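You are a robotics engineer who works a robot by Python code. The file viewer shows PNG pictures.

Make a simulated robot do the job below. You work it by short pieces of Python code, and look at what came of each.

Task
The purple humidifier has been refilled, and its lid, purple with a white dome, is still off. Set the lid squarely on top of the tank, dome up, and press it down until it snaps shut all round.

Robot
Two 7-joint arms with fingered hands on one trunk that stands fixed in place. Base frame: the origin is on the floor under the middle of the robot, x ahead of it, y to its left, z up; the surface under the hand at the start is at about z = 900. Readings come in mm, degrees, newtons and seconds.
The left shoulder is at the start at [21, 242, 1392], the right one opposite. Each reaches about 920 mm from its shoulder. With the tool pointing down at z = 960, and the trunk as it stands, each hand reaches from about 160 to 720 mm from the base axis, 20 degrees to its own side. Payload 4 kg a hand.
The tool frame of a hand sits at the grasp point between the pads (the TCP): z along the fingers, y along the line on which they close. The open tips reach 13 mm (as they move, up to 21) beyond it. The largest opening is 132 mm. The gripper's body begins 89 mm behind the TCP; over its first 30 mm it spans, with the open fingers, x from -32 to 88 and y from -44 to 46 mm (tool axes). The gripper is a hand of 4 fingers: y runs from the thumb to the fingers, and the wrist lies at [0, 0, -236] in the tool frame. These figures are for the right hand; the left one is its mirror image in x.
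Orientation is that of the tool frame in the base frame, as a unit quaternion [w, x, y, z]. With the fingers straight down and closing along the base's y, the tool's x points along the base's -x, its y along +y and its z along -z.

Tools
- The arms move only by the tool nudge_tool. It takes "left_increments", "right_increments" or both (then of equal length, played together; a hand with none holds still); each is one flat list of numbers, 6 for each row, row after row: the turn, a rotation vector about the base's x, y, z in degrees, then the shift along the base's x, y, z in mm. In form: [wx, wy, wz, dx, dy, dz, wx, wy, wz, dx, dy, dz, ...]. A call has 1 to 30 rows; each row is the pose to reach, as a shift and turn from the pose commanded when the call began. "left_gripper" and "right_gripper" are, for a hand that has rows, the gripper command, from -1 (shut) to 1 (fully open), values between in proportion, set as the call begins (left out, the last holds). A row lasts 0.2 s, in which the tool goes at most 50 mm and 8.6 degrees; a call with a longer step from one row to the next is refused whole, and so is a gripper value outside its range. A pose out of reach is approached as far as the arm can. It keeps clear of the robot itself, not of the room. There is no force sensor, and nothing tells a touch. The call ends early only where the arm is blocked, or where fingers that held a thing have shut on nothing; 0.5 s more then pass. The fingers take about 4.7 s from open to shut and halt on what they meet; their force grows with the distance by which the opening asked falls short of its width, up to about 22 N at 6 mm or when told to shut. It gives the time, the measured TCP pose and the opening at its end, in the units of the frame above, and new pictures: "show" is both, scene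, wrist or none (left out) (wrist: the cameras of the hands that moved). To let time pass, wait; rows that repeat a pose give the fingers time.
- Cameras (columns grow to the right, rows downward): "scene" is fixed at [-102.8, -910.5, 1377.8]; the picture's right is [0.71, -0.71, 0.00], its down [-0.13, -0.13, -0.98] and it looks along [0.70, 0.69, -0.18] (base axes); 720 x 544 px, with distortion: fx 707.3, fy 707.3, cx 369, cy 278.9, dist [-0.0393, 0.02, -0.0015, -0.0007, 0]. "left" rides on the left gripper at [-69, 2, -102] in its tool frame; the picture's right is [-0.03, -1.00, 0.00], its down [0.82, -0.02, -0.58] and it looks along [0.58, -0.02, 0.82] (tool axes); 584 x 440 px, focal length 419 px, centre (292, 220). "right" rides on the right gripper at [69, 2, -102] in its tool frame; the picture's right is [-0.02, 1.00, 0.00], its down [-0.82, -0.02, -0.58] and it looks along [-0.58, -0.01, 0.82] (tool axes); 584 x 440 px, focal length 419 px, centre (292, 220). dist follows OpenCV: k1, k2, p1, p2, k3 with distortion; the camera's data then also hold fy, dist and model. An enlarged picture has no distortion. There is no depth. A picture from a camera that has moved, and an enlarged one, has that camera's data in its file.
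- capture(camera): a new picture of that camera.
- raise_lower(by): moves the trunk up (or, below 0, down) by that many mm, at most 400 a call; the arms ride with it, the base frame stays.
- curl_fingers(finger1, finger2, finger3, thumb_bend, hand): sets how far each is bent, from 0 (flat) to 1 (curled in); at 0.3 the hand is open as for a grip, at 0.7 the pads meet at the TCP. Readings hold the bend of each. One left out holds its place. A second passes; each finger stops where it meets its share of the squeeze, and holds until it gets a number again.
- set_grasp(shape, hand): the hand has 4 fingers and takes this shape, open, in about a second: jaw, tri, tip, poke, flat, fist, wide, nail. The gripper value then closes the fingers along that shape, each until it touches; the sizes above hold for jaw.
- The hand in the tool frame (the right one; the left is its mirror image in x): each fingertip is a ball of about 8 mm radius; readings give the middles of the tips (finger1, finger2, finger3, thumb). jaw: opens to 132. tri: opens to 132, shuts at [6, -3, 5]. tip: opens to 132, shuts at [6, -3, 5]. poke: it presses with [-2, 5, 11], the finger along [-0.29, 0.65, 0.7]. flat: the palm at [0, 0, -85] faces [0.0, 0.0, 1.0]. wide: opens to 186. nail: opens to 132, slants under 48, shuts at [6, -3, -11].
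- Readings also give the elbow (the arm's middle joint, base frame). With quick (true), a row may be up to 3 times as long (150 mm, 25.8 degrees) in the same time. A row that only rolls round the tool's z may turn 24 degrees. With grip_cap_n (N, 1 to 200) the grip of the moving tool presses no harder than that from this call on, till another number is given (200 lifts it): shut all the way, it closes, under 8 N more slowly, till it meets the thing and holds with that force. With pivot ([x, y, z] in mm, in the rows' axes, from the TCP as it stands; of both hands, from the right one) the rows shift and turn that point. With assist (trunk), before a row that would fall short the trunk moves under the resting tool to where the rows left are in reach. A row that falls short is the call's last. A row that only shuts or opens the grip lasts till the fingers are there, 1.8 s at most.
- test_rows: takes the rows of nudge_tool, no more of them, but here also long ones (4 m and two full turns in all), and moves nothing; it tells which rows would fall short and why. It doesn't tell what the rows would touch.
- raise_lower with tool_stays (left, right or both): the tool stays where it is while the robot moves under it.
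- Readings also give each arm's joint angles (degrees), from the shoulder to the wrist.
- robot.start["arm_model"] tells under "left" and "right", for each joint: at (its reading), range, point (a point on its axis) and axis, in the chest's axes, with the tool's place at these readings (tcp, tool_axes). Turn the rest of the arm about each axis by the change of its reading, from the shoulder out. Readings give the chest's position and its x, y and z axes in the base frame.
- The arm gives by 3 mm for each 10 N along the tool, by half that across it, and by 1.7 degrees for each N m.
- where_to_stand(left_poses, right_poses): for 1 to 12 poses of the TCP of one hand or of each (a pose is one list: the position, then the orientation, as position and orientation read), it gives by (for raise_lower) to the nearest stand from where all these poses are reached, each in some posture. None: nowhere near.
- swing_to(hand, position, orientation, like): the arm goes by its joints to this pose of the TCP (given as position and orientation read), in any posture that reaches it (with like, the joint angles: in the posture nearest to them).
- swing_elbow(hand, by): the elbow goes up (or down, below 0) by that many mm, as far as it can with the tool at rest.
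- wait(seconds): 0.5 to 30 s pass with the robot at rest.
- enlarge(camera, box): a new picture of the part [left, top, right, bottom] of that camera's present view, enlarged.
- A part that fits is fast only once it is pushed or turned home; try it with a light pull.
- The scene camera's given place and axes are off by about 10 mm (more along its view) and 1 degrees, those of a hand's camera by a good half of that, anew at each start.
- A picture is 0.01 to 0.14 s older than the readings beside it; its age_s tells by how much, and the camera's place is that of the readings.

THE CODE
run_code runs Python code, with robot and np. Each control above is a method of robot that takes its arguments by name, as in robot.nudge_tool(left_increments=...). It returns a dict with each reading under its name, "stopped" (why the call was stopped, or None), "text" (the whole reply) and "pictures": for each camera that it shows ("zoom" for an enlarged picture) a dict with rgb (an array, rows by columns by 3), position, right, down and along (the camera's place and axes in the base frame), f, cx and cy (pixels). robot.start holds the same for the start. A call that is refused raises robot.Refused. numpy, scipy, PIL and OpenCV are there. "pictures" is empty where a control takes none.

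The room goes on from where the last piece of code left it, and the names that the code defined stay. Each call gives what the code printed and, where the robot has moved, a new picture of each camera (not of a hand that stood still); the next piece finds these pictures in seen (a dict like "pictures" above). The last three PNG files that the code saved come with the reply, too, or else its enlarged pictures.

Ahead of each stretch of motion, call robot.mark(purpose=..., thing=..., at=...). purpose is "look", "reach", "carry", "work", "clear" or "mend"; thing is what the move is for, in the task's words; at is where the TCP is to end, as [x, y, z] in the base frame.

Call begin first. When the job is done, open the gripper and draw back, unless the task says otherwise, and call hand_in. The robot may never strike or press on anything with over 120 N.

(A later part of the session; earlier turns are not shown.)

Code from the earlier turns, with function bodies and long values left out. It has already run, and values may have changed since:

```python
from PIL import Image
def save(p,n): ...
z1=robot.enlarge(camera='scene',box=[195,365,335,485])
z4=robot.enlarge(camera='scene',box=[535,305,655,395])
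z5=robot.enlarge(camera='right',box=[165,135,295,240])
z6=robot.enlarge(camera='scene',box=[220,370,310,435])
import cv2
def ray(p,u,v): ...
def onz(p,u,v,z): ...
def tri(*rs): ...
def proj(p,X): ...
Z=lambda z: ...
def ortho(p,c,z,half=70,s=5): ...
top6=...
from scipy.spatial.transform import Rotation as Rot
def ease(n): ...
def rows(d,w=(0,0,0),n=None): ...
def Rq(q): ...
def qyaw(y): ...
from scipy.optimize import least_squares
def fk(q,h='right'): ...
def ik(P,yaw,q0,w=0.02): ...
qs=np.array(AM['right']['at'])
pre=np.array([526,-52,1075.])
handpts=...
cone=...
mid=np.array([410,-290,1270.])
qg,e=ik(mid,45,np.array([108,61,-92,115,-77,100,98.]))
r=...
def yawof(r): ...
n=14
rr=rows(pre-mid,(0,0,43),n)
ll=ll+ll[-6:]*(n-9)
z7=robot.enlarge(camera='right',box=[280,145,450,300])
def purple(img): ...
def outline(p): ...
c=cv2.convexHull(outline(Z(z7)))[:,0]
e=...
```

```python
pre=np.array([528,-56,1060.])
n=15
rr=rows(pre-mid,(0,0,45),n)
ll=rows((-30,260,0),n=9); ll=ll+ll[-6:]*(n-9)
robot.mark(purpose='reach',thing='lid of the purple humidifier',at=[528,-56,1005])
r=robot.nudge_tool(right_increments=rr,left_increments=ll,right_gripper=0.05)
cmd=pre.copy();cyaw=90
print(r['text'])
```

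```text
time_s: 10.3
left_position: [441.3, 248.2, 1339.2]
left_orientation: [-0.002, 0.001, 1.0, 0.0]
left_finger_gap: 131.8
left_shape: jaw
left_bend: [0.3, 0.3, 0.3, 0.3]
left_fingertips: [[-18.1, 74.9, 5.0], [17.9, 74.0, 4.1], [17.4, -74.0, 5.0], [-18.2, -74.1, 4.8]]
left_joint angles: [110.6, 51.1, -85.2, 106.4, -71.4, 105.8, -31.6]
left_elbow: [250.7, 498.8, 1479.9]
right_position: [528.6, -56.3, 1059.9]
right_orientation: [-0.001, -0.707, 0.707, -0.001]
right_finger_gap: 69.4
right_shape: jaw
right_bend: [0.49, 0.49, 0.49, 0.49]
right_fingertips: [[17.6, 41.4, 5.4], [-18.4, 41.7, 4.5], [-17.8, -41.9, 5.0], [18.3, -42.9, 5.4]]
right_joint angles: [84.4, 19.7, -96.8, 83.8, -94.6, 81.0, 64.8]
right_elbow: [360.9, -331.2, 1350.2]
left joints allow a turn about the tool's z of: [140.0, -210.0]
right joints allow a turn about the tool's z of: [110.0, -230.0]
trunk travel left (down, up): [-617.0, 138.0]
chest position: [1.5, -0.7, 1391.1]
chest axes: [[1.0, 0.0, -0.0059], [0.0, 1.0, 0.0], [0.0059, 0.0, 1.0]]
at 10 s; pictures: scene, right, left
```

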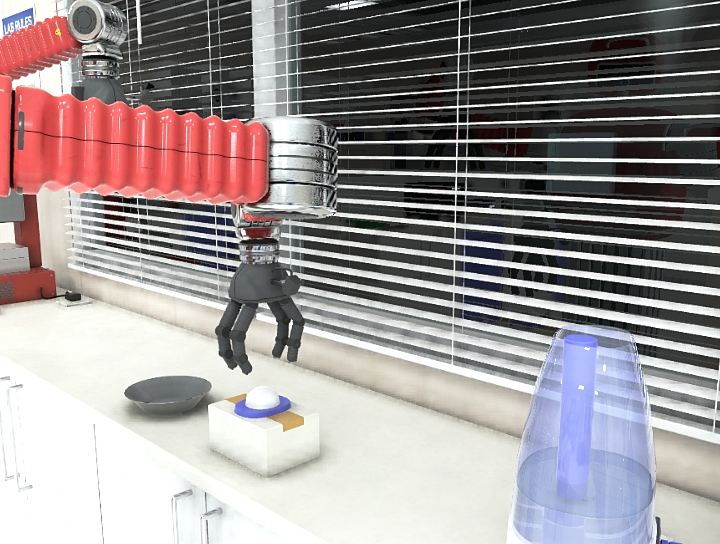

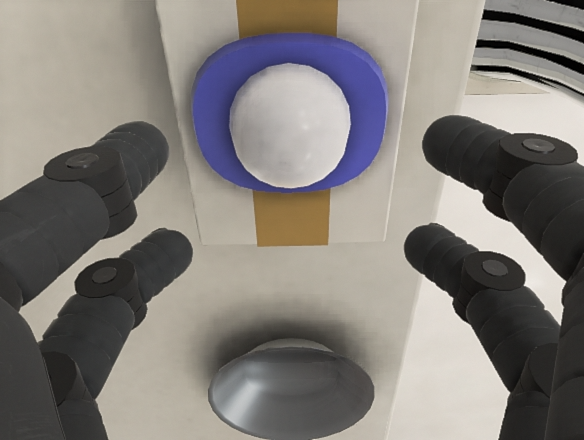

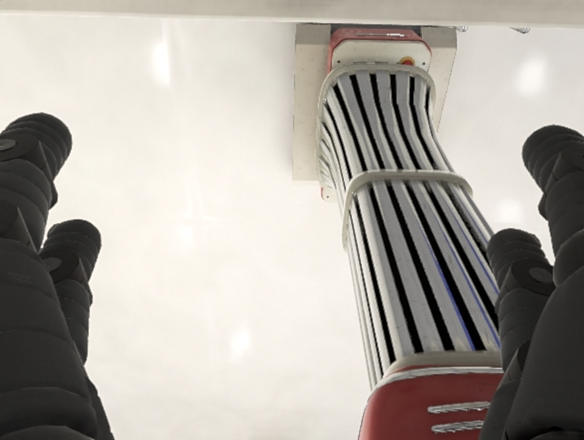

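```python
def tips(r):
    return np.array(r['right_position'])+np.array(r['right_fingertips'])@Rq(r['right_orientation']).as_matrix().T
def drawtips(p,r,s=1):
    im=cv2.resize(np.asarray(p['rgb']).astype('uint8'),None,fx=s,fy=s,interpolation=cv2.INTER_CUBIC)
    for t in tips(r):
        d=t-p['position'];d/=np.linalg.norm(d);a=np.cross(d,[0,0,1]);a/=np.linalg.norm(a);b=np.cross(d,a)
        C=np.array([t+8*(np.cos(x)*a+np.sin(x)*b) for x in np.linspace(0,6.283,50)])
        cv2.polylines(im,[np.round(proj(p,C)*s).astype('int32')],True,(0,255,0),1)
    return im
r8=r;w8=seen['right']
Image.fromarray(drawtips(w8,r,2)).save('a.png')
z9=robot.enlarge(camera='scene',box=[190,325,350,485])
Image.fromarray(drawtips(Z(z9),r,2)).save('b.png')
z8=robot.enlarge(camera='right',box=[165,15,425,215])
Image.fromarray(ortho(Z(z8),(528,-56),984,60,7)).save('c.png')
```

```text
at 10 s; pictures: a.png, b.png, c.png
```

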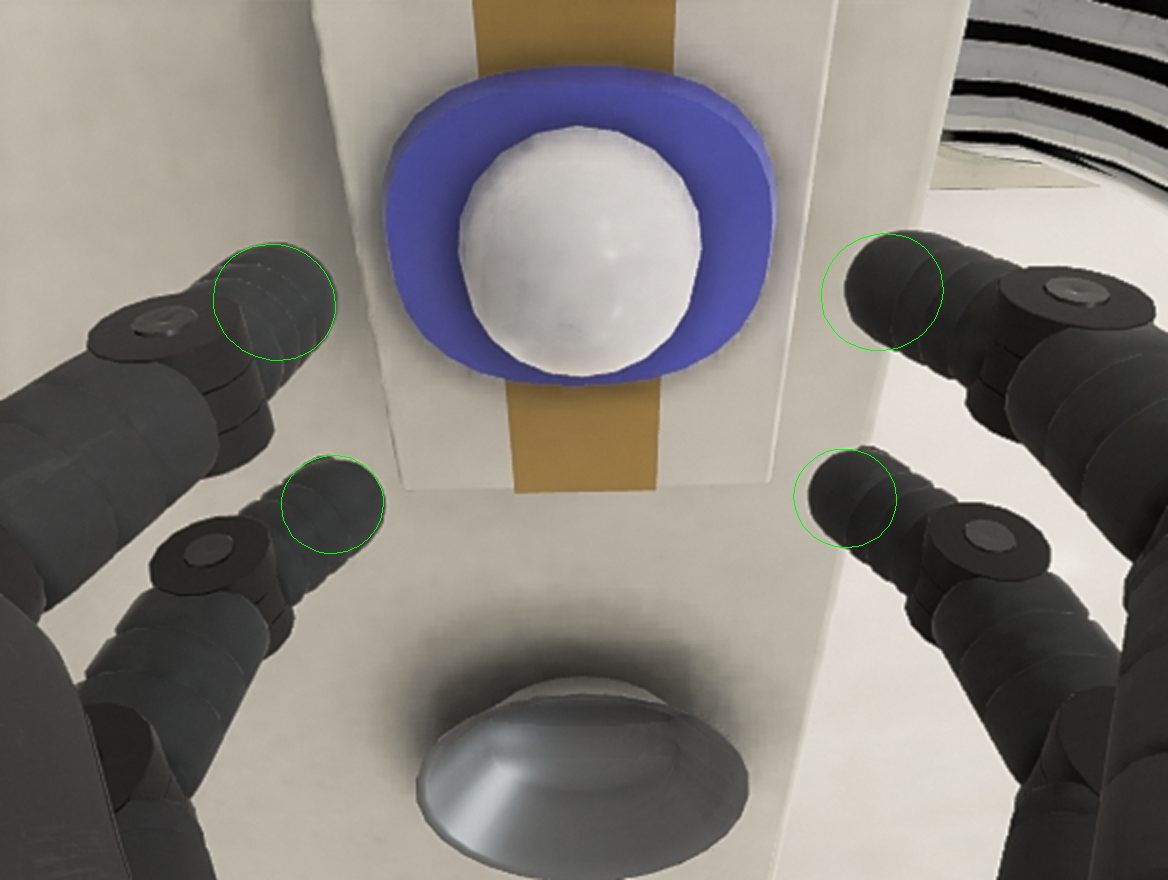

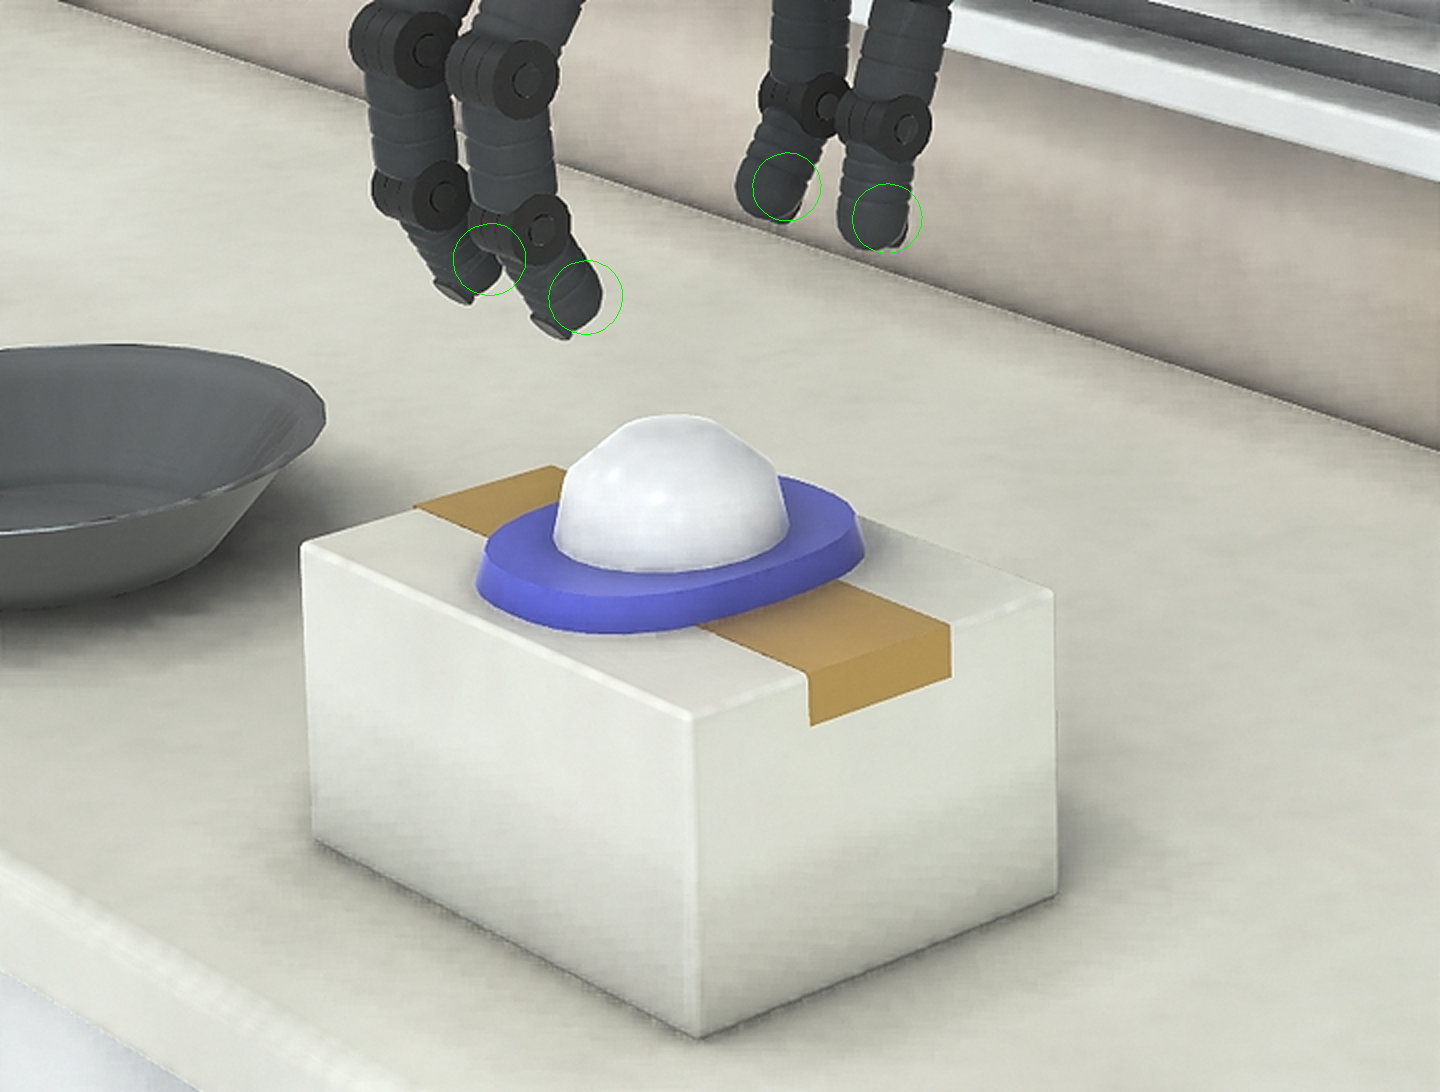

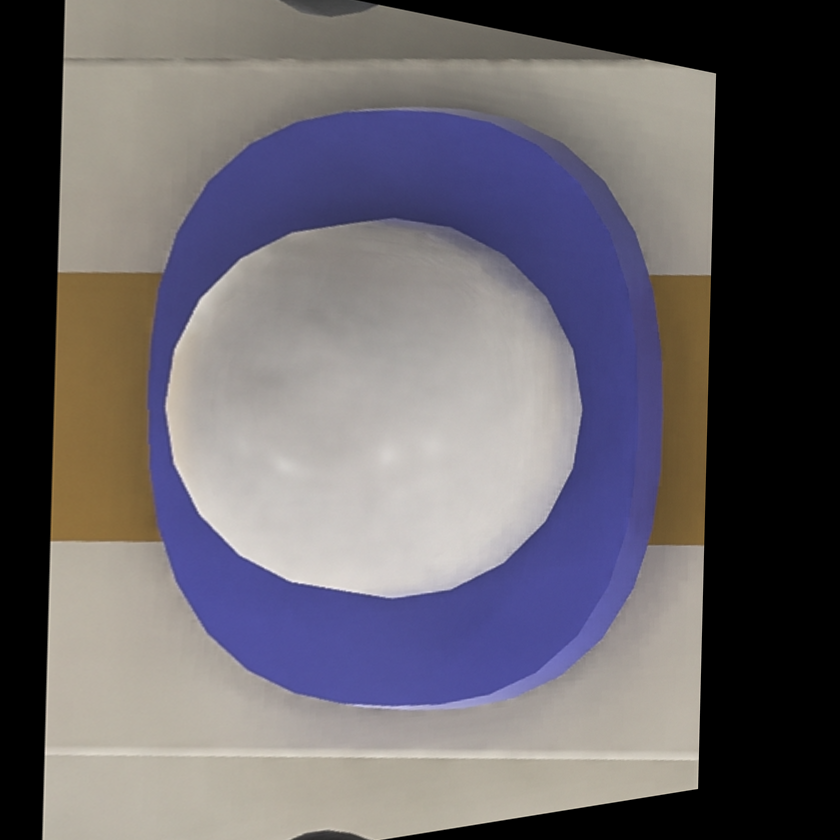

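```python
def corr(p,c):
    B=np.array([p['right'],p['down'],p['along']]).T
    B2=B@Rot.from_rotvec(np.radians(c[3:])).as_matrix()
    q=dict(p);q['position']=p['position']+B@c[:3];q['right'],q['down'],q['along']=B2.T
    return q
S,H='s','h'
obs={ 'A':[(S,Z(z6),(501,447)),(H,Z(z7),(207,150))],
 'B':[(S,Z(z6),(668,388)),(H,Z(z7),(135,208))],
 'C':[(S,Z(z6),(38,248)),(H,Z(z7),(436,347)),(H,w8,(328,244.5))],
 'D':[(S,Z(z6),(201,201)),(H,Z(z7),(366,394)),(H,w8,(257,246.5))],
 'b1':[(S,Z(z1),(367,511)),(H,Z(z7),(249,15))],
 'b2':[(S,Z(z1),(604,212)),(H,Z(z7),(84,253))],
 'tube':[(S,Z(z4),(273,203)),(H,Z(z5),(318,215))],
 'lid':[(S,Z(z6),proj(Z(z6),(526.1,-50.1,984))),(H,Z(z7),proj(Z(z7),(527.8,-57.2,984))),(H,Z(z8),proj(Z(z8),(529.7,-52.1,984)))]}
T=tips(r8)
print(proj(w8,T)*2,proj(Z(z9),T)*2)
known=[(H,w8,proj(w8,T[i])+np.array(d)/2,T[i],1.0) for i,d in enumerate([(24,-3),(15,0),(1,1),(2,-1)])]
known+=[(S,Z(z9),proj(Z(z9),T[i])+np.array(d)/2,T[i],1.0) for i,d in enumerate([(-21,-2),(-20,-2),(-15,-1),(-14,-2)])]
def bundle():
    names=list(obs)
    X0=np.concatenate([tri(*[ray(p,*uv) for _,p,uv in obs[k]])[0] for k in names])
    def f(x):
        c={S:x[:6],H:x[6:12]};res=[x[:6]/np.array([7,7,12,.7,.7,.7]),x[6:12]/np.array([3.5,3.5,3.5,.4,.4,.4])]
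        for i,k in enumerate(names):
            X=x[12+3*i:15+3*i]
            for t,p,uv in obs[k]:
                res.append((proj(corr(p,c[t]),X)-uv)/p['f']*np.linalg.norm(X-p['position'])/0.6)
        for t,p,uv,X,s in known:
            res.append((proj(corr(p,c[t]),X)-uv)/p['f']*np.linalg.norm(X-p['position'])/s)
        return np.concatenate(res)
    s=least_squares(f,np.r_[np.zeros(12),X0]); sd=np.sqrt(np.diag(np.linalg.inv(s.jac.T@s.jac)))
    print(np.round(s.x[:12],2).tolist(),'cost',s.cost)
    for i,k in enumerate(names): print(k,s.x[12+3*i:15+3*i],sd[12+3*i:15+3*i])
    return s.x[:6],s.x[6:12]
cS,cH=bundle()
```

```text
[[880.2 292.5]
 [844.  497.6]
 [332.9 503.7]
 [275.3 302.5]] [[585.5 296.9]
 [489.3 259. ]
 [786.5 186.4]
 [886.9 218.1]]
[0.52, 2.68, 10.87, 0.03, 0.11, 0.13, -2.88, -1.56, 2.94, -0.69, 0.63, 0.06] cost 5.590279546672287
A [ 509.6 -126.5  976. ] [1.1 1.3 1.4]
B [ 548.4 -127.7  976.8] [1.2 1.4 1.4]
C [510.6  24.7 975.2] [0.6 1.1 1. ]
D [550.6  25.3 974.8] [0.7 1.3 1.2]
b1 [ 478.2 -124.6  902.1] [1.1 1.3 1.6]
b2 [ 579.9 -126.3  975.9] [1.4 1.5 1.5]
tube [ 514.6 -586.5 1192.8] [2.3 0.9 3.3]
lid [530.5 -50.4 983.1] [0.6 0.9 1. ]
at 10 s; pictures: none, as the robot has not moved
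```

```python
def go(P,yaw=None,n=None,**k):
    global cmd,cyaw
    P=np.array(P,float); w=(0,0,0 if yaw is None else yaw-cyaw)
    r=robot.nudge_tool(right_increments=rows(P-cmd,w,n),**k)
    cmd=P; cyaw=cyaw if yaw is None else yaw
    rep(r); return r
def rep(r): print(r['stopped'],r['time_s'],r['right_position'],r['right_orientation'],round(yawof(r),1),'gap',r['right_finger_gap'],r['right_fingertips'],r['right_joint angles'])
robot.mark(purpose='reach',thing='lid of the purple humidifier',at=[530.5,-50.7,999])
r=go((530.1,-50.5,999.3),n=6)
z=robot.enlarge(camera='scene',box=[205,355,325,445]); save(Z(z),'a.png')
```

```text
None 12.1 [529.3, -51.0, 1000.3] [-0.001, -0.707, 0.707, -0.001] 90.0 gap 69.4 [[17.6, 41.4, 5.4], [-18.4, 41.7, 4.5], [-17.8, -41.9, 5.0], [18.3, -42.9, 5.4]] [79.2, 17.3, -99.0, 78.8, -98.3, 76.2, 63.4]
at 12 s; pictures: scene, right, a.png
```

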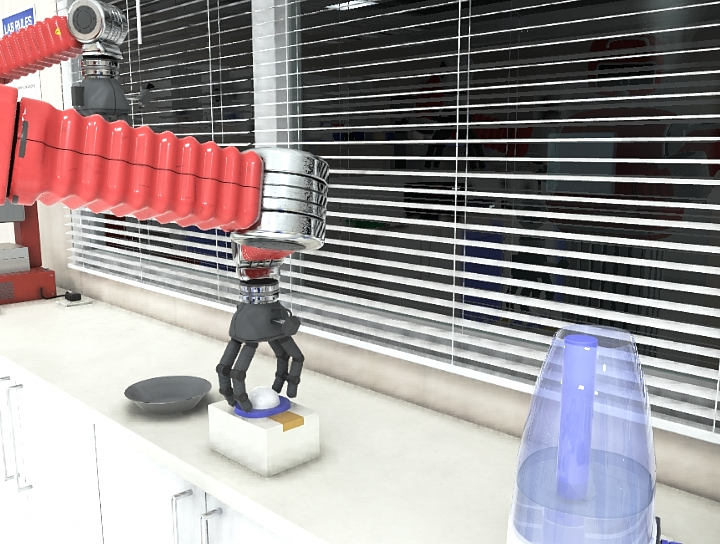

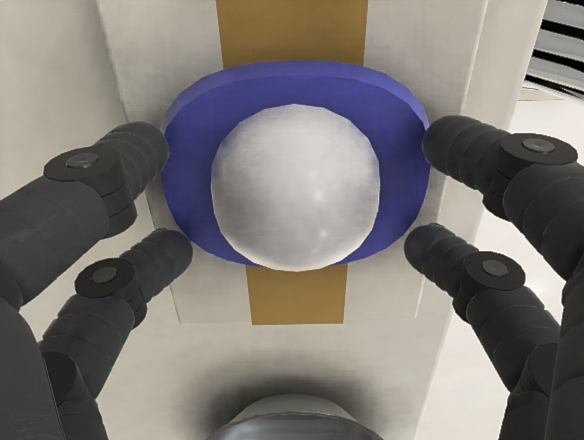

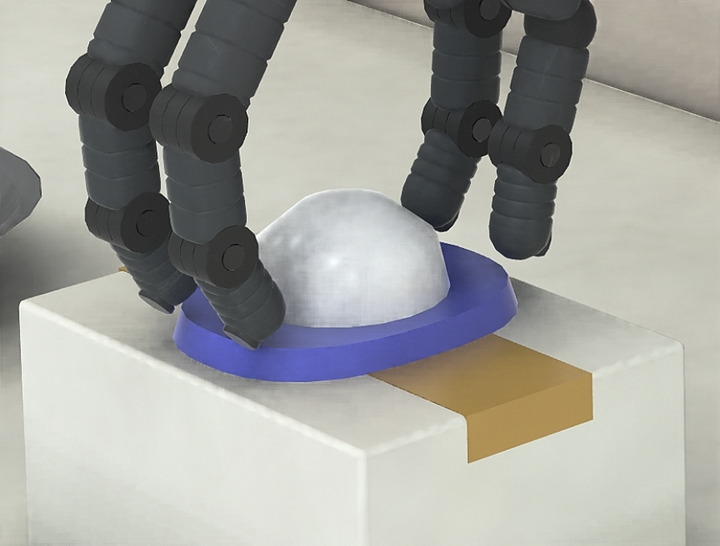

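```python
r10=r
z10=robot.enlarge(camera='right',box=[135,40,455,340])
Image.fromarray(ortho(Z(z10),(528,-56),984,60,7)).save('c.png')
w10=seen['right']
```

```text
at 12 s; pictures: c.png
```

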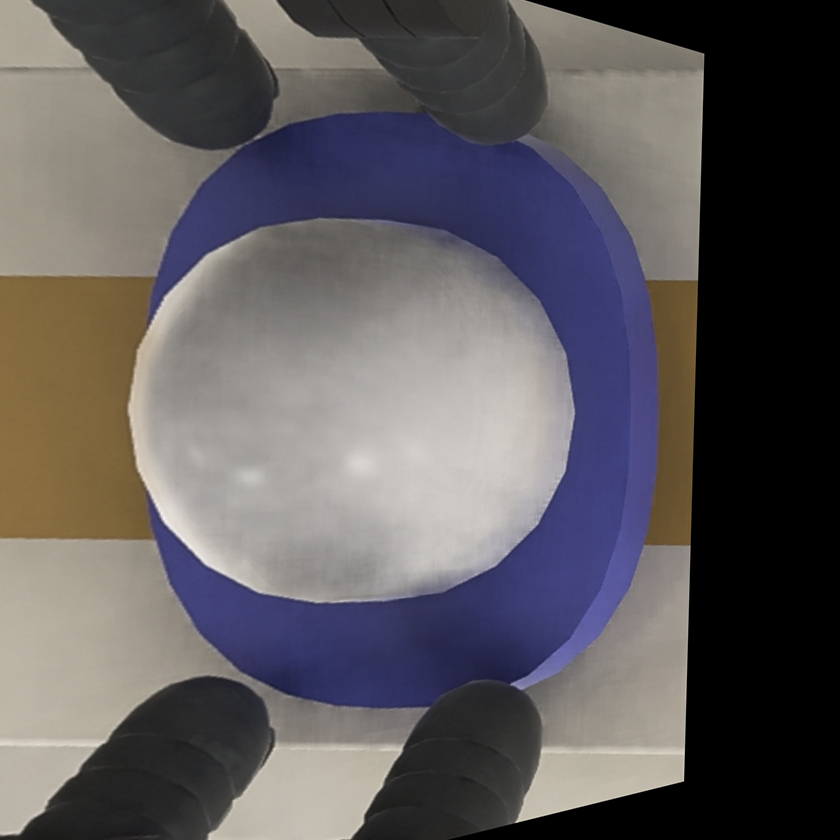

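```python
robot.mark(purpose='reach',thing='lid of the purple humidifier',at=[530,-50.5,998.5])
r=go((530.1,-50.5,998.3),n=7,right_gripper=-1,grip_cap_n=12)
z=robot.enlarge(camera='scene',box=[205,355,325,445]); save(Z(z),'a.png')
```

```text
None 15.2 [529.7, -50.3, 999.3] [-0.001, -0.707, 0.707, -0.001] 90.0 gap 32.2 [[17.8, 23.6, 4.9], [-17.9, 24.8, 5.1], [-17.7, -24.0, 5.8], [18.7, -22.8, 5.9]] [79.2, 17.3, -99.0, 78.8, -98.3, 76.2, 63.5]
at 15 s; pictures: scene, right, a.png
```

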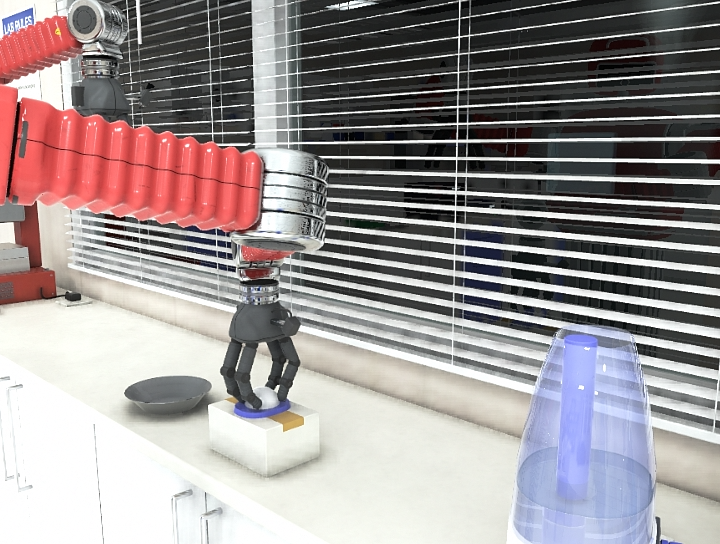

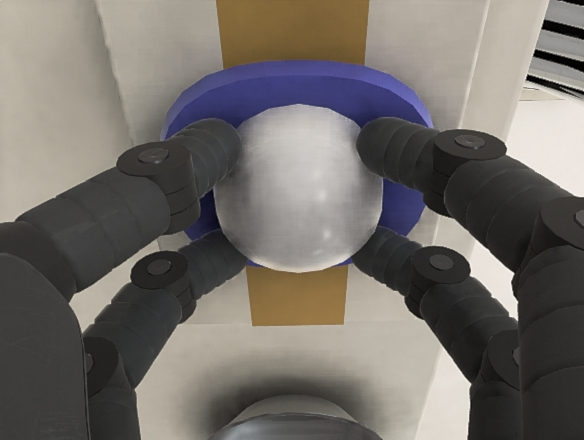

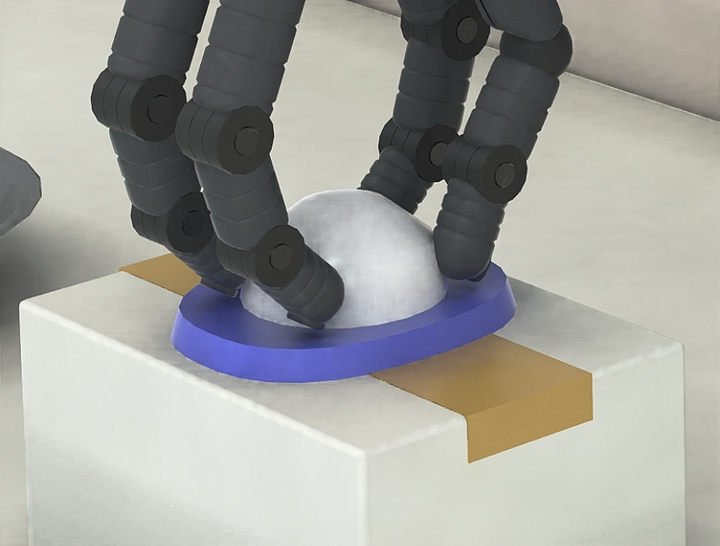

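```python
w11=seen['right'];r11=r
robot.mark(purpose='carry',thing='lid of the purple humidifier',at=[517,-596,1224])
r=go((530,-53,1045),n=5)
z=robot.enlarge(camera='scene',box=[205,330,325,420]); save(Z(z),'a.png')
def bez(pts,n):
    out=[]
    for s in ease(n):
        p=np.array(pts,float)
        while len(p)>1: p=p[:-1]*(1-s)+p[1:]*s
        out.append(p[0])
    return np.array(out)
hov=np.array([517,-596,1290.]);n=26
path=bez([cmd,(525,-110,1230),(500,-380,1320),hov],n)
rr=[float(x) for p,s in zip(path,ease(n)) for x in np.r_[0,0,22*s,p-cmd]]
print(path,np.linalg.norm(np.diff(path,axis=0),axis=1).max())
print(robot.test_rows(right_increments=rr)['text'])
```

```text
None 16.6 [529.5, -52.7, 1044.6] [-0.001, -0.707, 0.707, -0.001] 90.0 gap 32.4 [[17.8, 23.6, 4.9], [-18.2, 24.8, 5.2], [-17.7, -24.0, 5.8], [18.7, -22.8, 5.9]] [83.6, 18.8, -98.0, 82.3, -95.0, 79.4, 64.5]
[[ 529.9  -53.6 1047. ]
 [ 529.8  -55.6 1053. ]
 [ 529.5  -59.2 1062.7]
 [ 529.   -64.8 1075.8]
 [ 528.2  -73.  1091.9]
 [ 527.3  -84.1 1110.2]
 [ 526.1  -98.7 1130.3]
 [ 524.6 -117.  1151.3]
 [ 522.9 -139.4 1172.6]
 [ 521.  -165.8 1193.6]
 [ 519.  -195.8 1213.5]
 [ 517.1 -229.1 1231.8]
 [ 515.2 -264.9 1248.1]
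 [ 513.7 -302.4 1262.1]
 [ 512.4 -340.8 1273.5]
 [ 511.6 -379.  1282.4]
 [ 511.2 -416.1 1288.8]
 [ 511.2 -451.2 1292.9]
 [ 511.7 -483.5 1295.1]
 [ 512.5 -512.5 1295.7]
 [ 513.4 -537.6 1295.2]
 [ 514.5 -558.4 1294. ]
 [ 515.5 -574.8 1292.5]
 [ 516.3 -586.6 1291.2]
 [ 516.8 -593.6 1290.3]
 [ 517.  -596.  1290. ]] 40.10030330725792
every row is in reach
right fingertips at the last pose, as now bent (base frame): [[501.0, -622.0, 1285.0], [487.0, -589.0, 1285.0], [533.0, -570.0, 1285.0], [545.0, -605.0, 1285.0]]
at 17 s; pictures: scene, right, a.png
```

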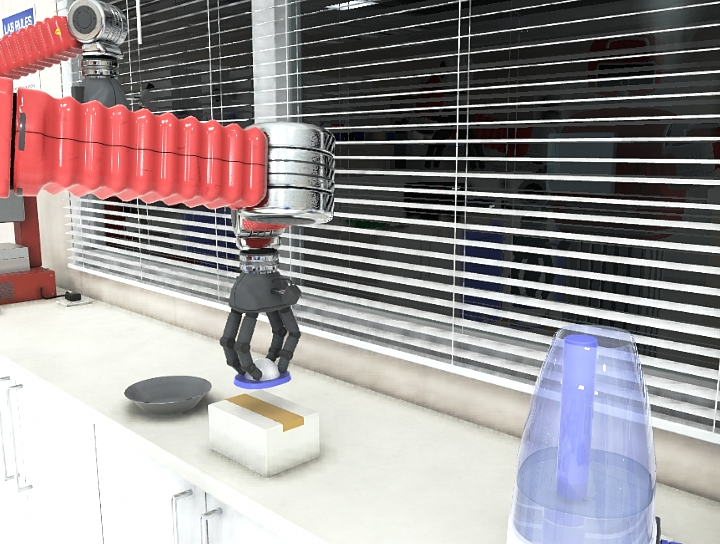

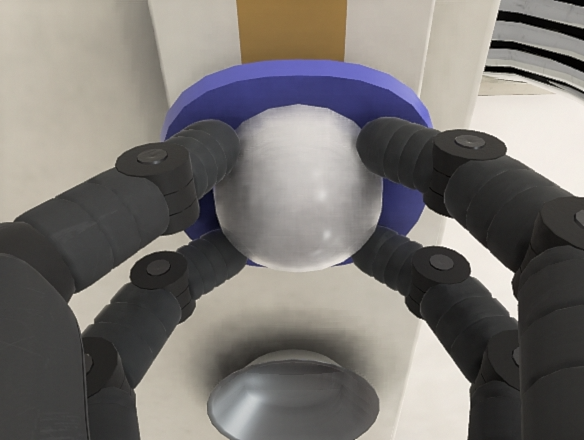

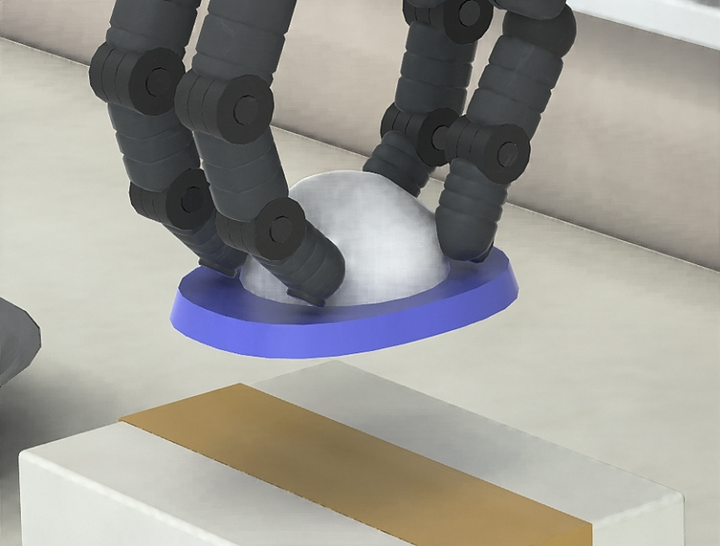

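```python
robot.mark(purpose='carry',thing='lid of the purple humidifier',at=[517,-596,1224])
r=robot.nudge_tool(right_increments=rr); cmd=hov.copy(); cyaw=112; rep(r)
r12=r
z12=robot.enlarge(camera='scene',box=[505,235,685,370]); save(Z(z12),'a.png')
z13=robot.enlarge(camera='right',box=[150,0,450,150]); save(Z(z13),'b.png')
```

```text
None 22.3 [516.8, -596.2, 1289.1] [0.0, 0.828, -0.56, 0.0] 111.9 gap 32.6 [[17.8, 23.6, 4.9], [-18.2, 24.8, 5.2], [-17.7, -24.0, 5.8], [18.7, -22.8, 5.9]] [105.4, 62.7, -89.3, 58.7, -91.5, 105.6, -25.9]
at 22 s; pictures: scene, right, a.png, b.png
```

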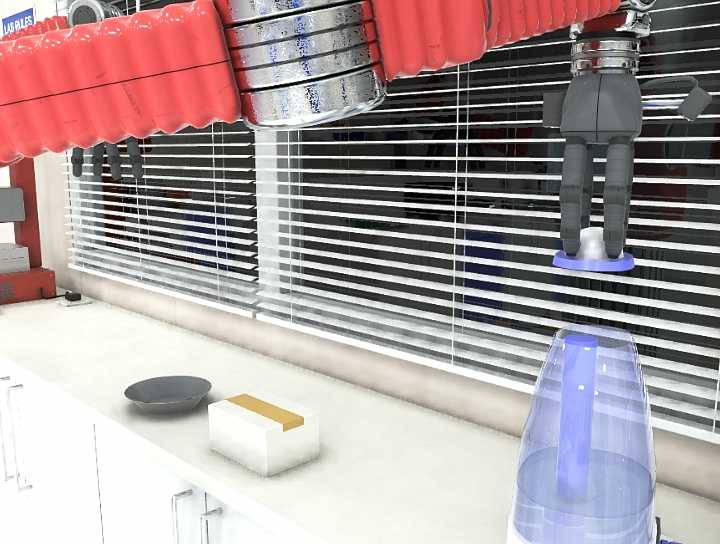

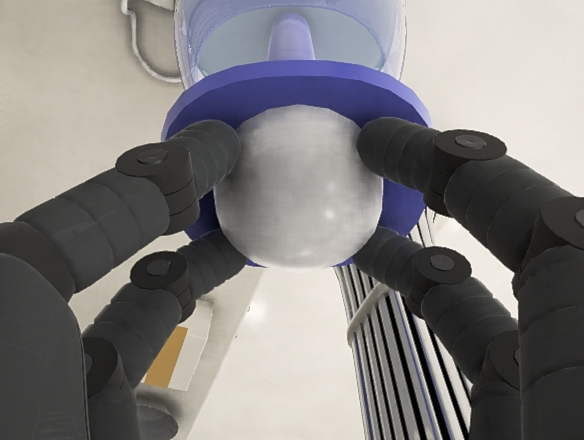

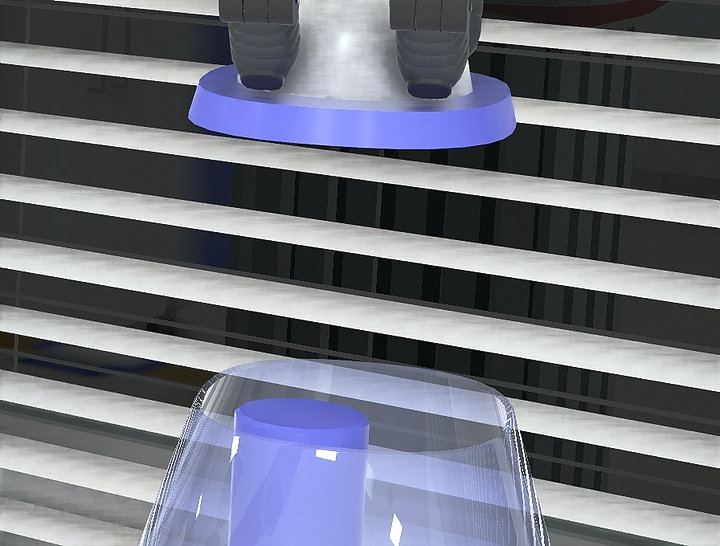

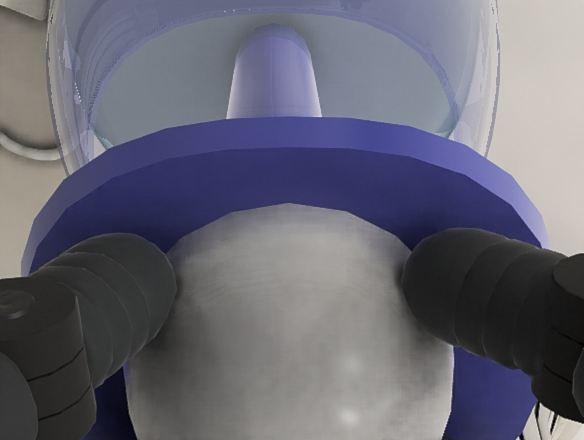

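```python
z14=robot.enlarge(camera='right',box=[175,0,295,90]); z15=robot.enlarge(camera='right',box=[290,0,410,90])
im=np.hstack([Z(z14)['rgb'],Z(z15)['rgb']]).astype(float)
Image.fromarray(np.clip((im-70)*2,0,255).astype('uint8')).save('a.png')
z16=robot.enlarge(camera='scene',box=[540,220,650,300])
Image.fromarray(drawtips(corr(Z(z16),cS),r,2)).save('b.png')
z17=robot.enlarge(camera='scene',box=[540,305,650,385])
Image.fromarray(cv2.resize(Z(z17)['rgb'],None,fx=2,fy=2,interpolation=cv2.INTER_CUBIC)).save('c.png')
```

```text
at 22 s; pictures: a.png, b.png, c.png
```

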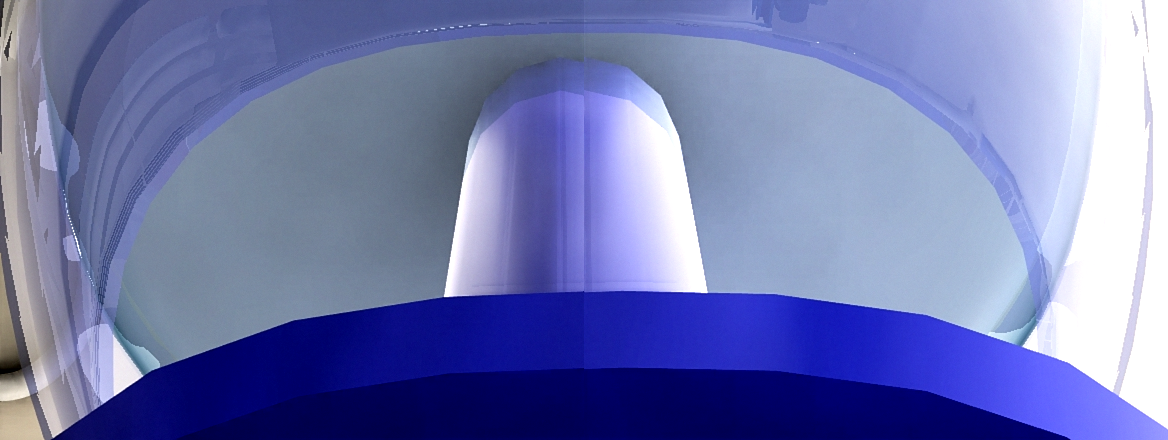

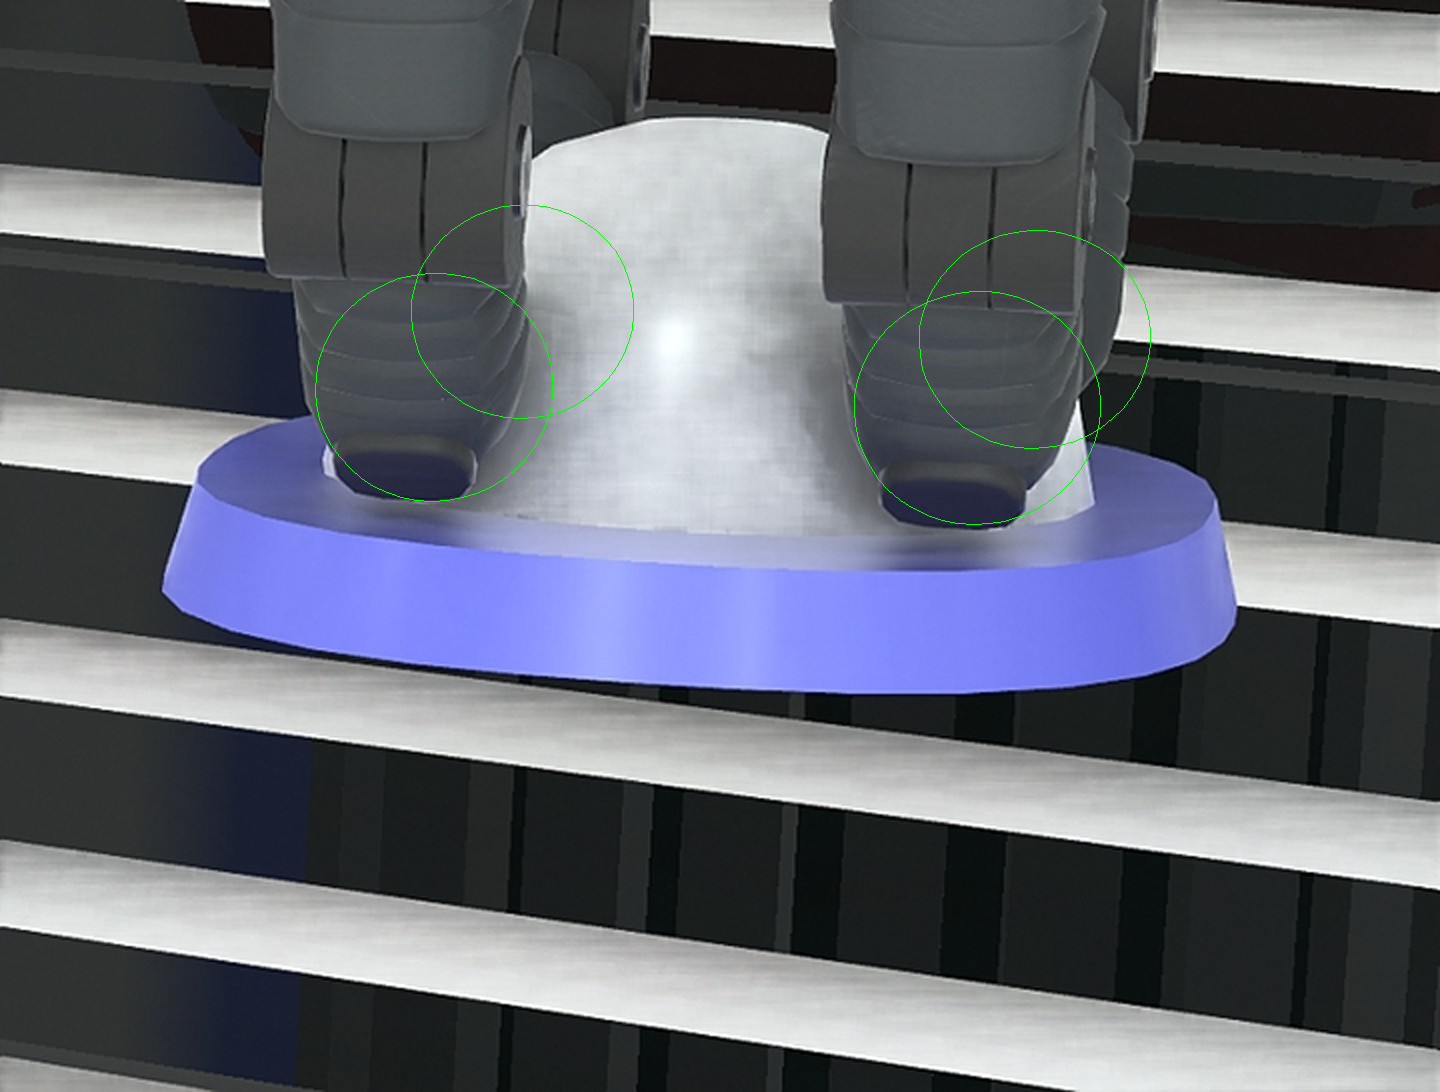

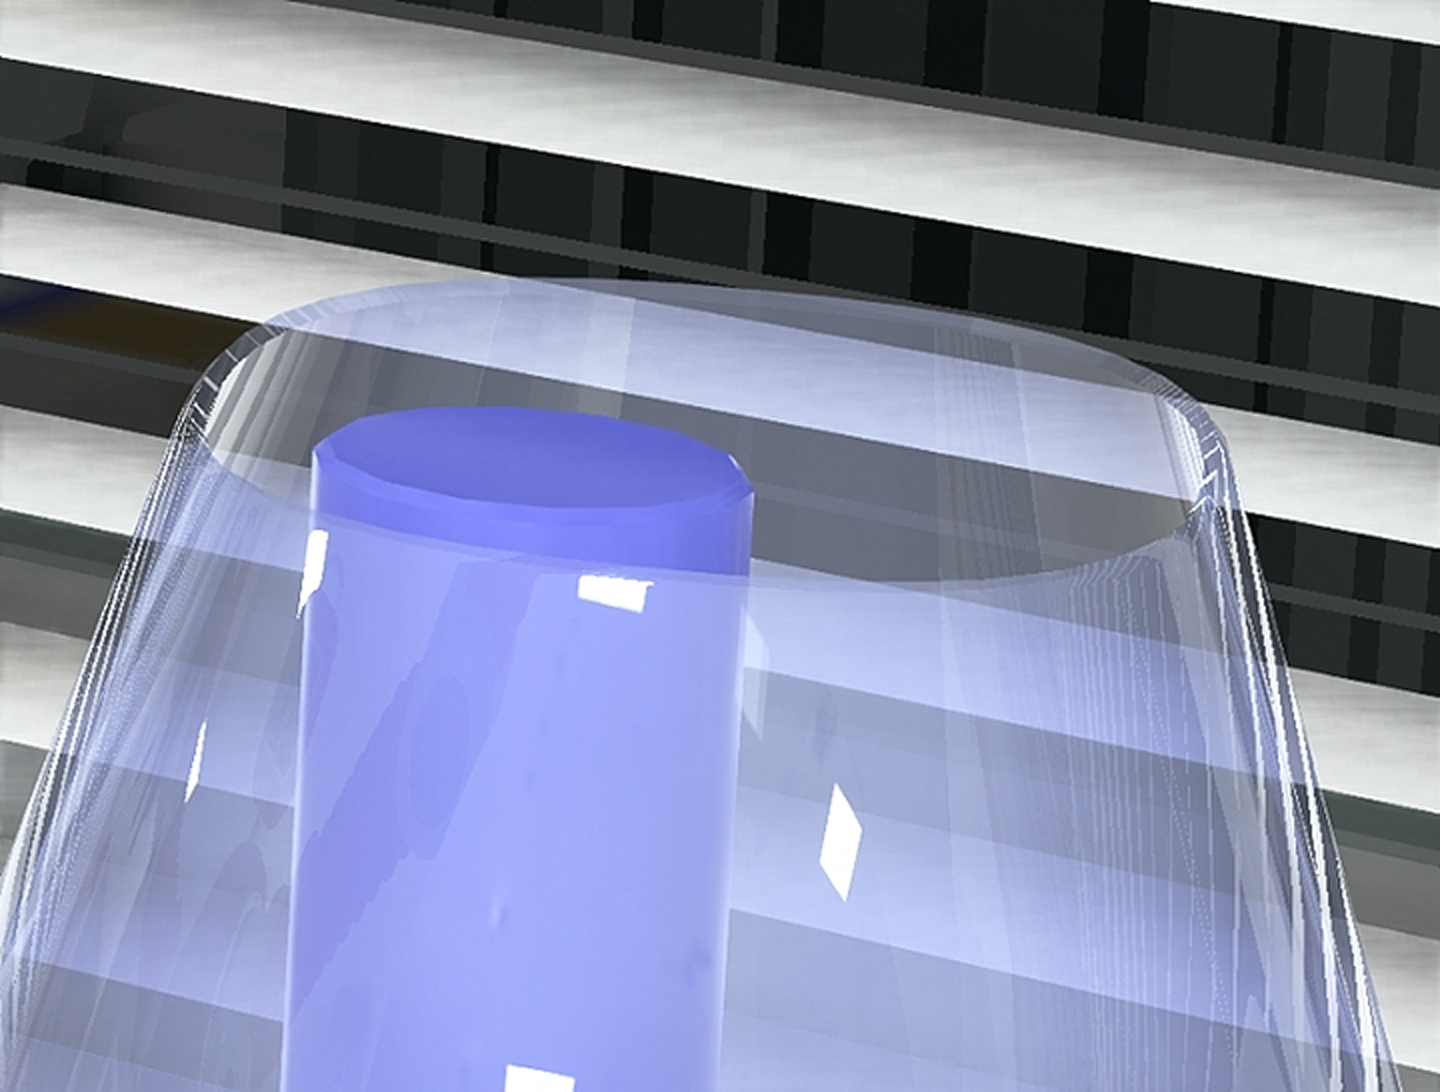

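```python
h2=lambda L:np.array(L,float)/2-0.25
sh=lambda L:np.array(L,float)-[584,0]
def pose(r): return np.array(r['right_position']),Rq(r['right_orientation']).as_matrix()@np.diag([-1,1,-1])
E=[]  # (cam,pic,pts,object,curve,reading)
E+=[(S,Z(z16),h2([(198,472),(210,452),(250,429),(305,414),(1100,447),(1160,458),(1200,476),(1217,500),(1200,530),(1150,553),(1060,567),(950,571),(800,569),(640,562),(480,549),(340,530),(240,506)]),'held','top',r12),
(S,Z(z16),h2([(163,588),(185,612),(260,638),(400,663),(550,679),(720,690),(880,694),(1020,690),(1130,678),(1200,657),(1232,632),(1237,605)]),'held','bot',r12),
(H,Z(z14),np.array([(52,438),(150,370),(293,321),(445,297),(580,291)]),'held','bot',r12),
(H,Z(z15),sh([(776,294),(928,315),(1070,366),(1165,427)]),'held','bot',r12),
(H,Z(z14),np.array([(310,394),(450,373),(580,368)]),'held','top',r12),
(H,Z(z15),sh([(770,370),(915,388),(1050,433)]),'held','top',r12),
(H,Z(z13),np.array([(21,268),(34,220),(68,176),(508,172),(540,212),(550,250)]),'held','bot',r12),
(H,Z(z14),np.array([(120,290),(128,255),(150,205),(190,150),(250,101),(325,67),(410,45),(500,35),(580,33)]),'mouth','in',None),
(H,Z(z15),sh([(660,35),(740,42),(810,57),(880,88),(945,133),(995,187),(1025,250),(1035,290)]),'mouth','in',None),
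(S,Z(z17),h2([(208,440),(230,470),(290,500),(400,530),(550,557),(750,577),(900,582),(1020,577),(1120,556),(1180,528),(1203,495)]),'mouth','in',None),
(S,Z(z17),h2([(190,400),(220,355),(280,315),(370,290),(510,277),(650,281),(800,293),(950,312),(1080,342),(1160,373),(1210,415),(1228,455)]),'mouth','out',None),
(H,Z(z5),np.array([(58,190),(75,250),(110,305),(150,352),(250,413),(310,419),(370,404),(420,372),(452,335),(462,290)]),'mouth','out',None),
(H,Z(z5),np.array([(232,50),(180,57),(130,79),(90,111),(451,240),(431,190),(404,145),(369,105),(324,72),(280,54)]),'mouth','in',None),
(S,Z(z6),np.array(top6),'lying','top',None),
(S,Z(z6),np.array([(112,343),(120,360),(150,379),(200,394),(260,400),(330,396),(400,383),(470,362),(530,338),(560,315),(570,295)]),'lying','bot',None)]
un=lambda p,L:proj(p,np.array([(588-v/7,4-u/7,984) for u,v in L]))
E+=[(H,Z(z8),un(Z(z8),[(148,408),(155,305),(176,232),(207,183),(247,147),(295,123),(345,113),(400,110),(637,408),(630,515),(610,580),(578,632),(538,668),(490,693),(400,705),(295,693),(247,669),(207,633),(176,582),(155,510)]),'lying','top',None),
(H,Z(z8),un(Z(z8),[(560,143),(604,181),(636,232),(655,295),(663,408),(657,520),(636,583),(604,636),(560,674),(510,698)]),'lying','bot',None),
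(H,Z(z10),un(Z(z10),[(150,310),(170,233),(202,183),(290,124),(345,114),(390,112),(560,170),(604,238),(622,295),(630,410),(622,525),(602,585),(570,634),(390,707),(330,704),(240,668),(200,633),(168,583),(150,515)]),'lying','top',None),
(H,Z(z10),un(Z(z10),[(560,152),(602,190),(632,238),(651,300),(658,410),(651,520),(631,583),(600,633),(558,669)]),'lying','bot',None)]
th=np.linspace(0,2*np.pi,241)
def sup(a,b,n,z):
    rr=(np.abs(np.cos(th)/a)**n+np.abs(np.sin(th)/b)**n)**(-1/n); return np.c_[rr*np.cos(th),rr*np.sin(th),np.full(len(th),z)]
def dist2(C,pts):
    A=C[:-1];D=C[1:]-A;V=pts[:,None]-A[None]
    t=np.clip((V*D).sum(-1)/(D*D).sum(-1),0,1);W=V-t[...,None]*D
    d=np.linalg.norm(W,axis=-1);k=d.argmin(1);i=np.arange(len(pts))
    return d[i,k]*np.sign(D[k,0]*V[i,k,1]-D[k,1]*V[i,k,0])
Rz=lambda a:Rot.from_euler('z',a,degrees=True).as_matrix()
def curve(x,ob,cv,rd):
    at,bt,n,ab,bb,t=x[12:18]; ai,bi,nm,wl=x[18:22]
    C={'top':sup(at,bt,n,t),'bot':sup(ab,bb,n,0),'in':sup(ai,bi,nm,0),'out':sup(ai+wl,bi+wl,nm,0)}[cv]
    if ob=='mouth': return C@Rz(x[25]).T+x[22:25]
    if ob=='lying': return C@Rz(x[29]).T+x[26:29]
    p,R=pose(rd); Rl=Rot.from_rotvec(np.radians([x[34],x[35],0])).as_matrix()@Rz(x[33]-90)
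    return (C@Rl.T+x[30:33])@R.T+p
names=[k for k in obs if k!='lid']
def F(x,show=False):
    c={S:x[:6],H:x[6:12]};res=[x[:6]/np.array([7,7,12,.7,.7,.7]),x[6:12]/np.array([3.5,3.5,3.5,.4,.4,.4]),x[34:36]/0.7,[(x[32]-(x[28]-999.3))/0.7]]
    for t,p,pts,ob,cv,rd in E:
        C=curve(x,ob,cv,rd);e=dist2(proj(corr(p,c[t]),C),np.array(pts,float))/p['f']*np.linalg.norm(C.mean(0)-p['position'])
        res.append(e/0.5)
        if show: print(t,ob,cv,np.round(e.mean(),2),np.round(e.std(),2))
    for i,k in enumerate(names):
        X=x[36+3*i:39+3*i]
        for t,p,uv in obs[k]: res.append((proj(corr(p,c[t]),X)-uv)/p['f']*np.linalg.norm(X-p['position'])/0.8)
    for t,p,uv,X,s in known: res.append((proj(corr(p,c[t]),X)-uv)/p['f']*np.linalg.norm(X-p['position'])/s)
    return np.concatenate(res)
x0=np.r_[cS,cH,42.5,35,2.5,45,37.5,9,43,36,2.3,1.5,517,-596,1198,22,530,-51,975,0,0,0,-25,0,0,0,np.concatenate([tri(*[ray(p,*uv) for _,p,uv in obs[k]])[0] for k in names])]
s=least_squares(F,x0);x=s.x;sd=np.sqrt(np.diag(np.linalg.inv(s.jac.T@s.jac)));F(x,True)
for nm,a,b in(('cS',0,6),('cH',6,12),('lid',12,18),('mshape',18,22),('mouth',22,26),('lying',26,30),('held',30,36)): print(nm,np.round(x[a:b],2).tolist(),sd[a:b])
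p,R=pose(r12);print('lid bottom centre now',p+R@x[30:33],'yaw',yawof(r12)-90+x[33])
```

```text
s held top -0.01 0.12
s held bot -0.05 0.13
h held bot 0.05 0.08
h held bot 0.03 0.03
h held top 0.03 0.03
h held top 0.04 0.06
h held bot 0.06 0.2
h mouth in -0.07 0.29
h mouth in -0.04 0.16
s mouth in -0.05 0.19
s mouth out -0.13 0.19
h mouth out 0.15 0.35
h mouth in 0.14 0.26
s lying top -0.01 0.24
s lying bot -0.01 0.22
h lying top 0.03 0.1
h lying bot 0.18 0.19
h lying top -0.04 0.17
h lying bot -0.23 0.16
cS [-3.05, 6.65, 5.64, 0.24, 0.38, 0.29] [2.7 1.8 2.2 0.1 0.2 0.1]
cH [-3.31, -1.42, 2.55, -0.66, 0.55, -0.07] [0.4 0.4 0.7 0.1 0.1 0.2]
lid [42.32, 34.96, 2.48, 44.75, 36.99, 8.09] [0.2 0.2 0.  0.3 0.2 0.2]
mshape [43.17, 35.74, 2.4, 1.07] [0.3 0.2 0.  0.3]
mouth [520.19, -598.67, 1194.21, 22.23] [0.2 0.3 0.7 0.7]
lying [531.37, -50.0, 974.59, 0.12] [0.2 0.4 0.5 0.6]
held [0.23, -0.2, -24.31, -0.41, 0.27, -0.48] [0.3 0.3 0.6 0.9 0.3 0.2]
lid bottom centre now [ 516.9 -595.9 1264.8] yaw 21.444795883660753
at 22 s; pictures: none, as the robot has not moved
```

```python
robot.mark(purpose='carry',thing='lid of the purple humidifier',at=[520.2,-598.9,1218.5])
r=go((520.2,-598.8,1226),yaw=112.7,n=7); r18=r
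def overlay(p,t,r,s=2,lid=True):
    q=corr(p,x[:6] if t==S else x[6:12])
    im=cv2.resize(np.asarray(p['rgb']).astype('uint8'),None,fx=s,fy=s,interpolation=cv2.INTER_CUBIC)
    for ob,cv,col in(('mouth','out',(255,0,0)),('held','bot',(0,255,0)),('held','top',(255,255,0)))[:3 if lid else 1]:
        for u,v in (proj(q,curve(x,ob,cv,r))[::4]+.5)*s-.5: cv2.circle(im,(int(round(u)),int(round(v))),2,col,-1)
    return im
z18=robot.enlarge(camera='scene',box=[540,285,650,365])
Image.fromarray(overlay(Z(z18),S,r)).save('a.png')
z19=robot.enlarge(camera='right',box=[130,0,460,200])
Image.fromarray(overlay(Z(z19),H,r)).save('b.png')
p,R=pose(r);print('lid bottom centre now',p+R@x[30:33],'yaw',yawof(r)-90+x[33])
```

```text
None 24.2 [521.4, -598.6, 1226.5] [0.001, 0.833, -0.553, -0.001] 112.8 gap 32.4 [[17.8, 23.6, 4.9], [-18.2, 24.8, 5.2], [-17.7, -24.0, 5.8], [18.7, -22.8, 5.9]] [98.5, 64.7, -89.7, 61.4, -90.7, 98.5, -26.1]
lid bottom centre now [ 521.4 -598.3 1202.2] yaw 22.430432546094416
at 24 s; pictures: scene, right, a.png, b.png
```

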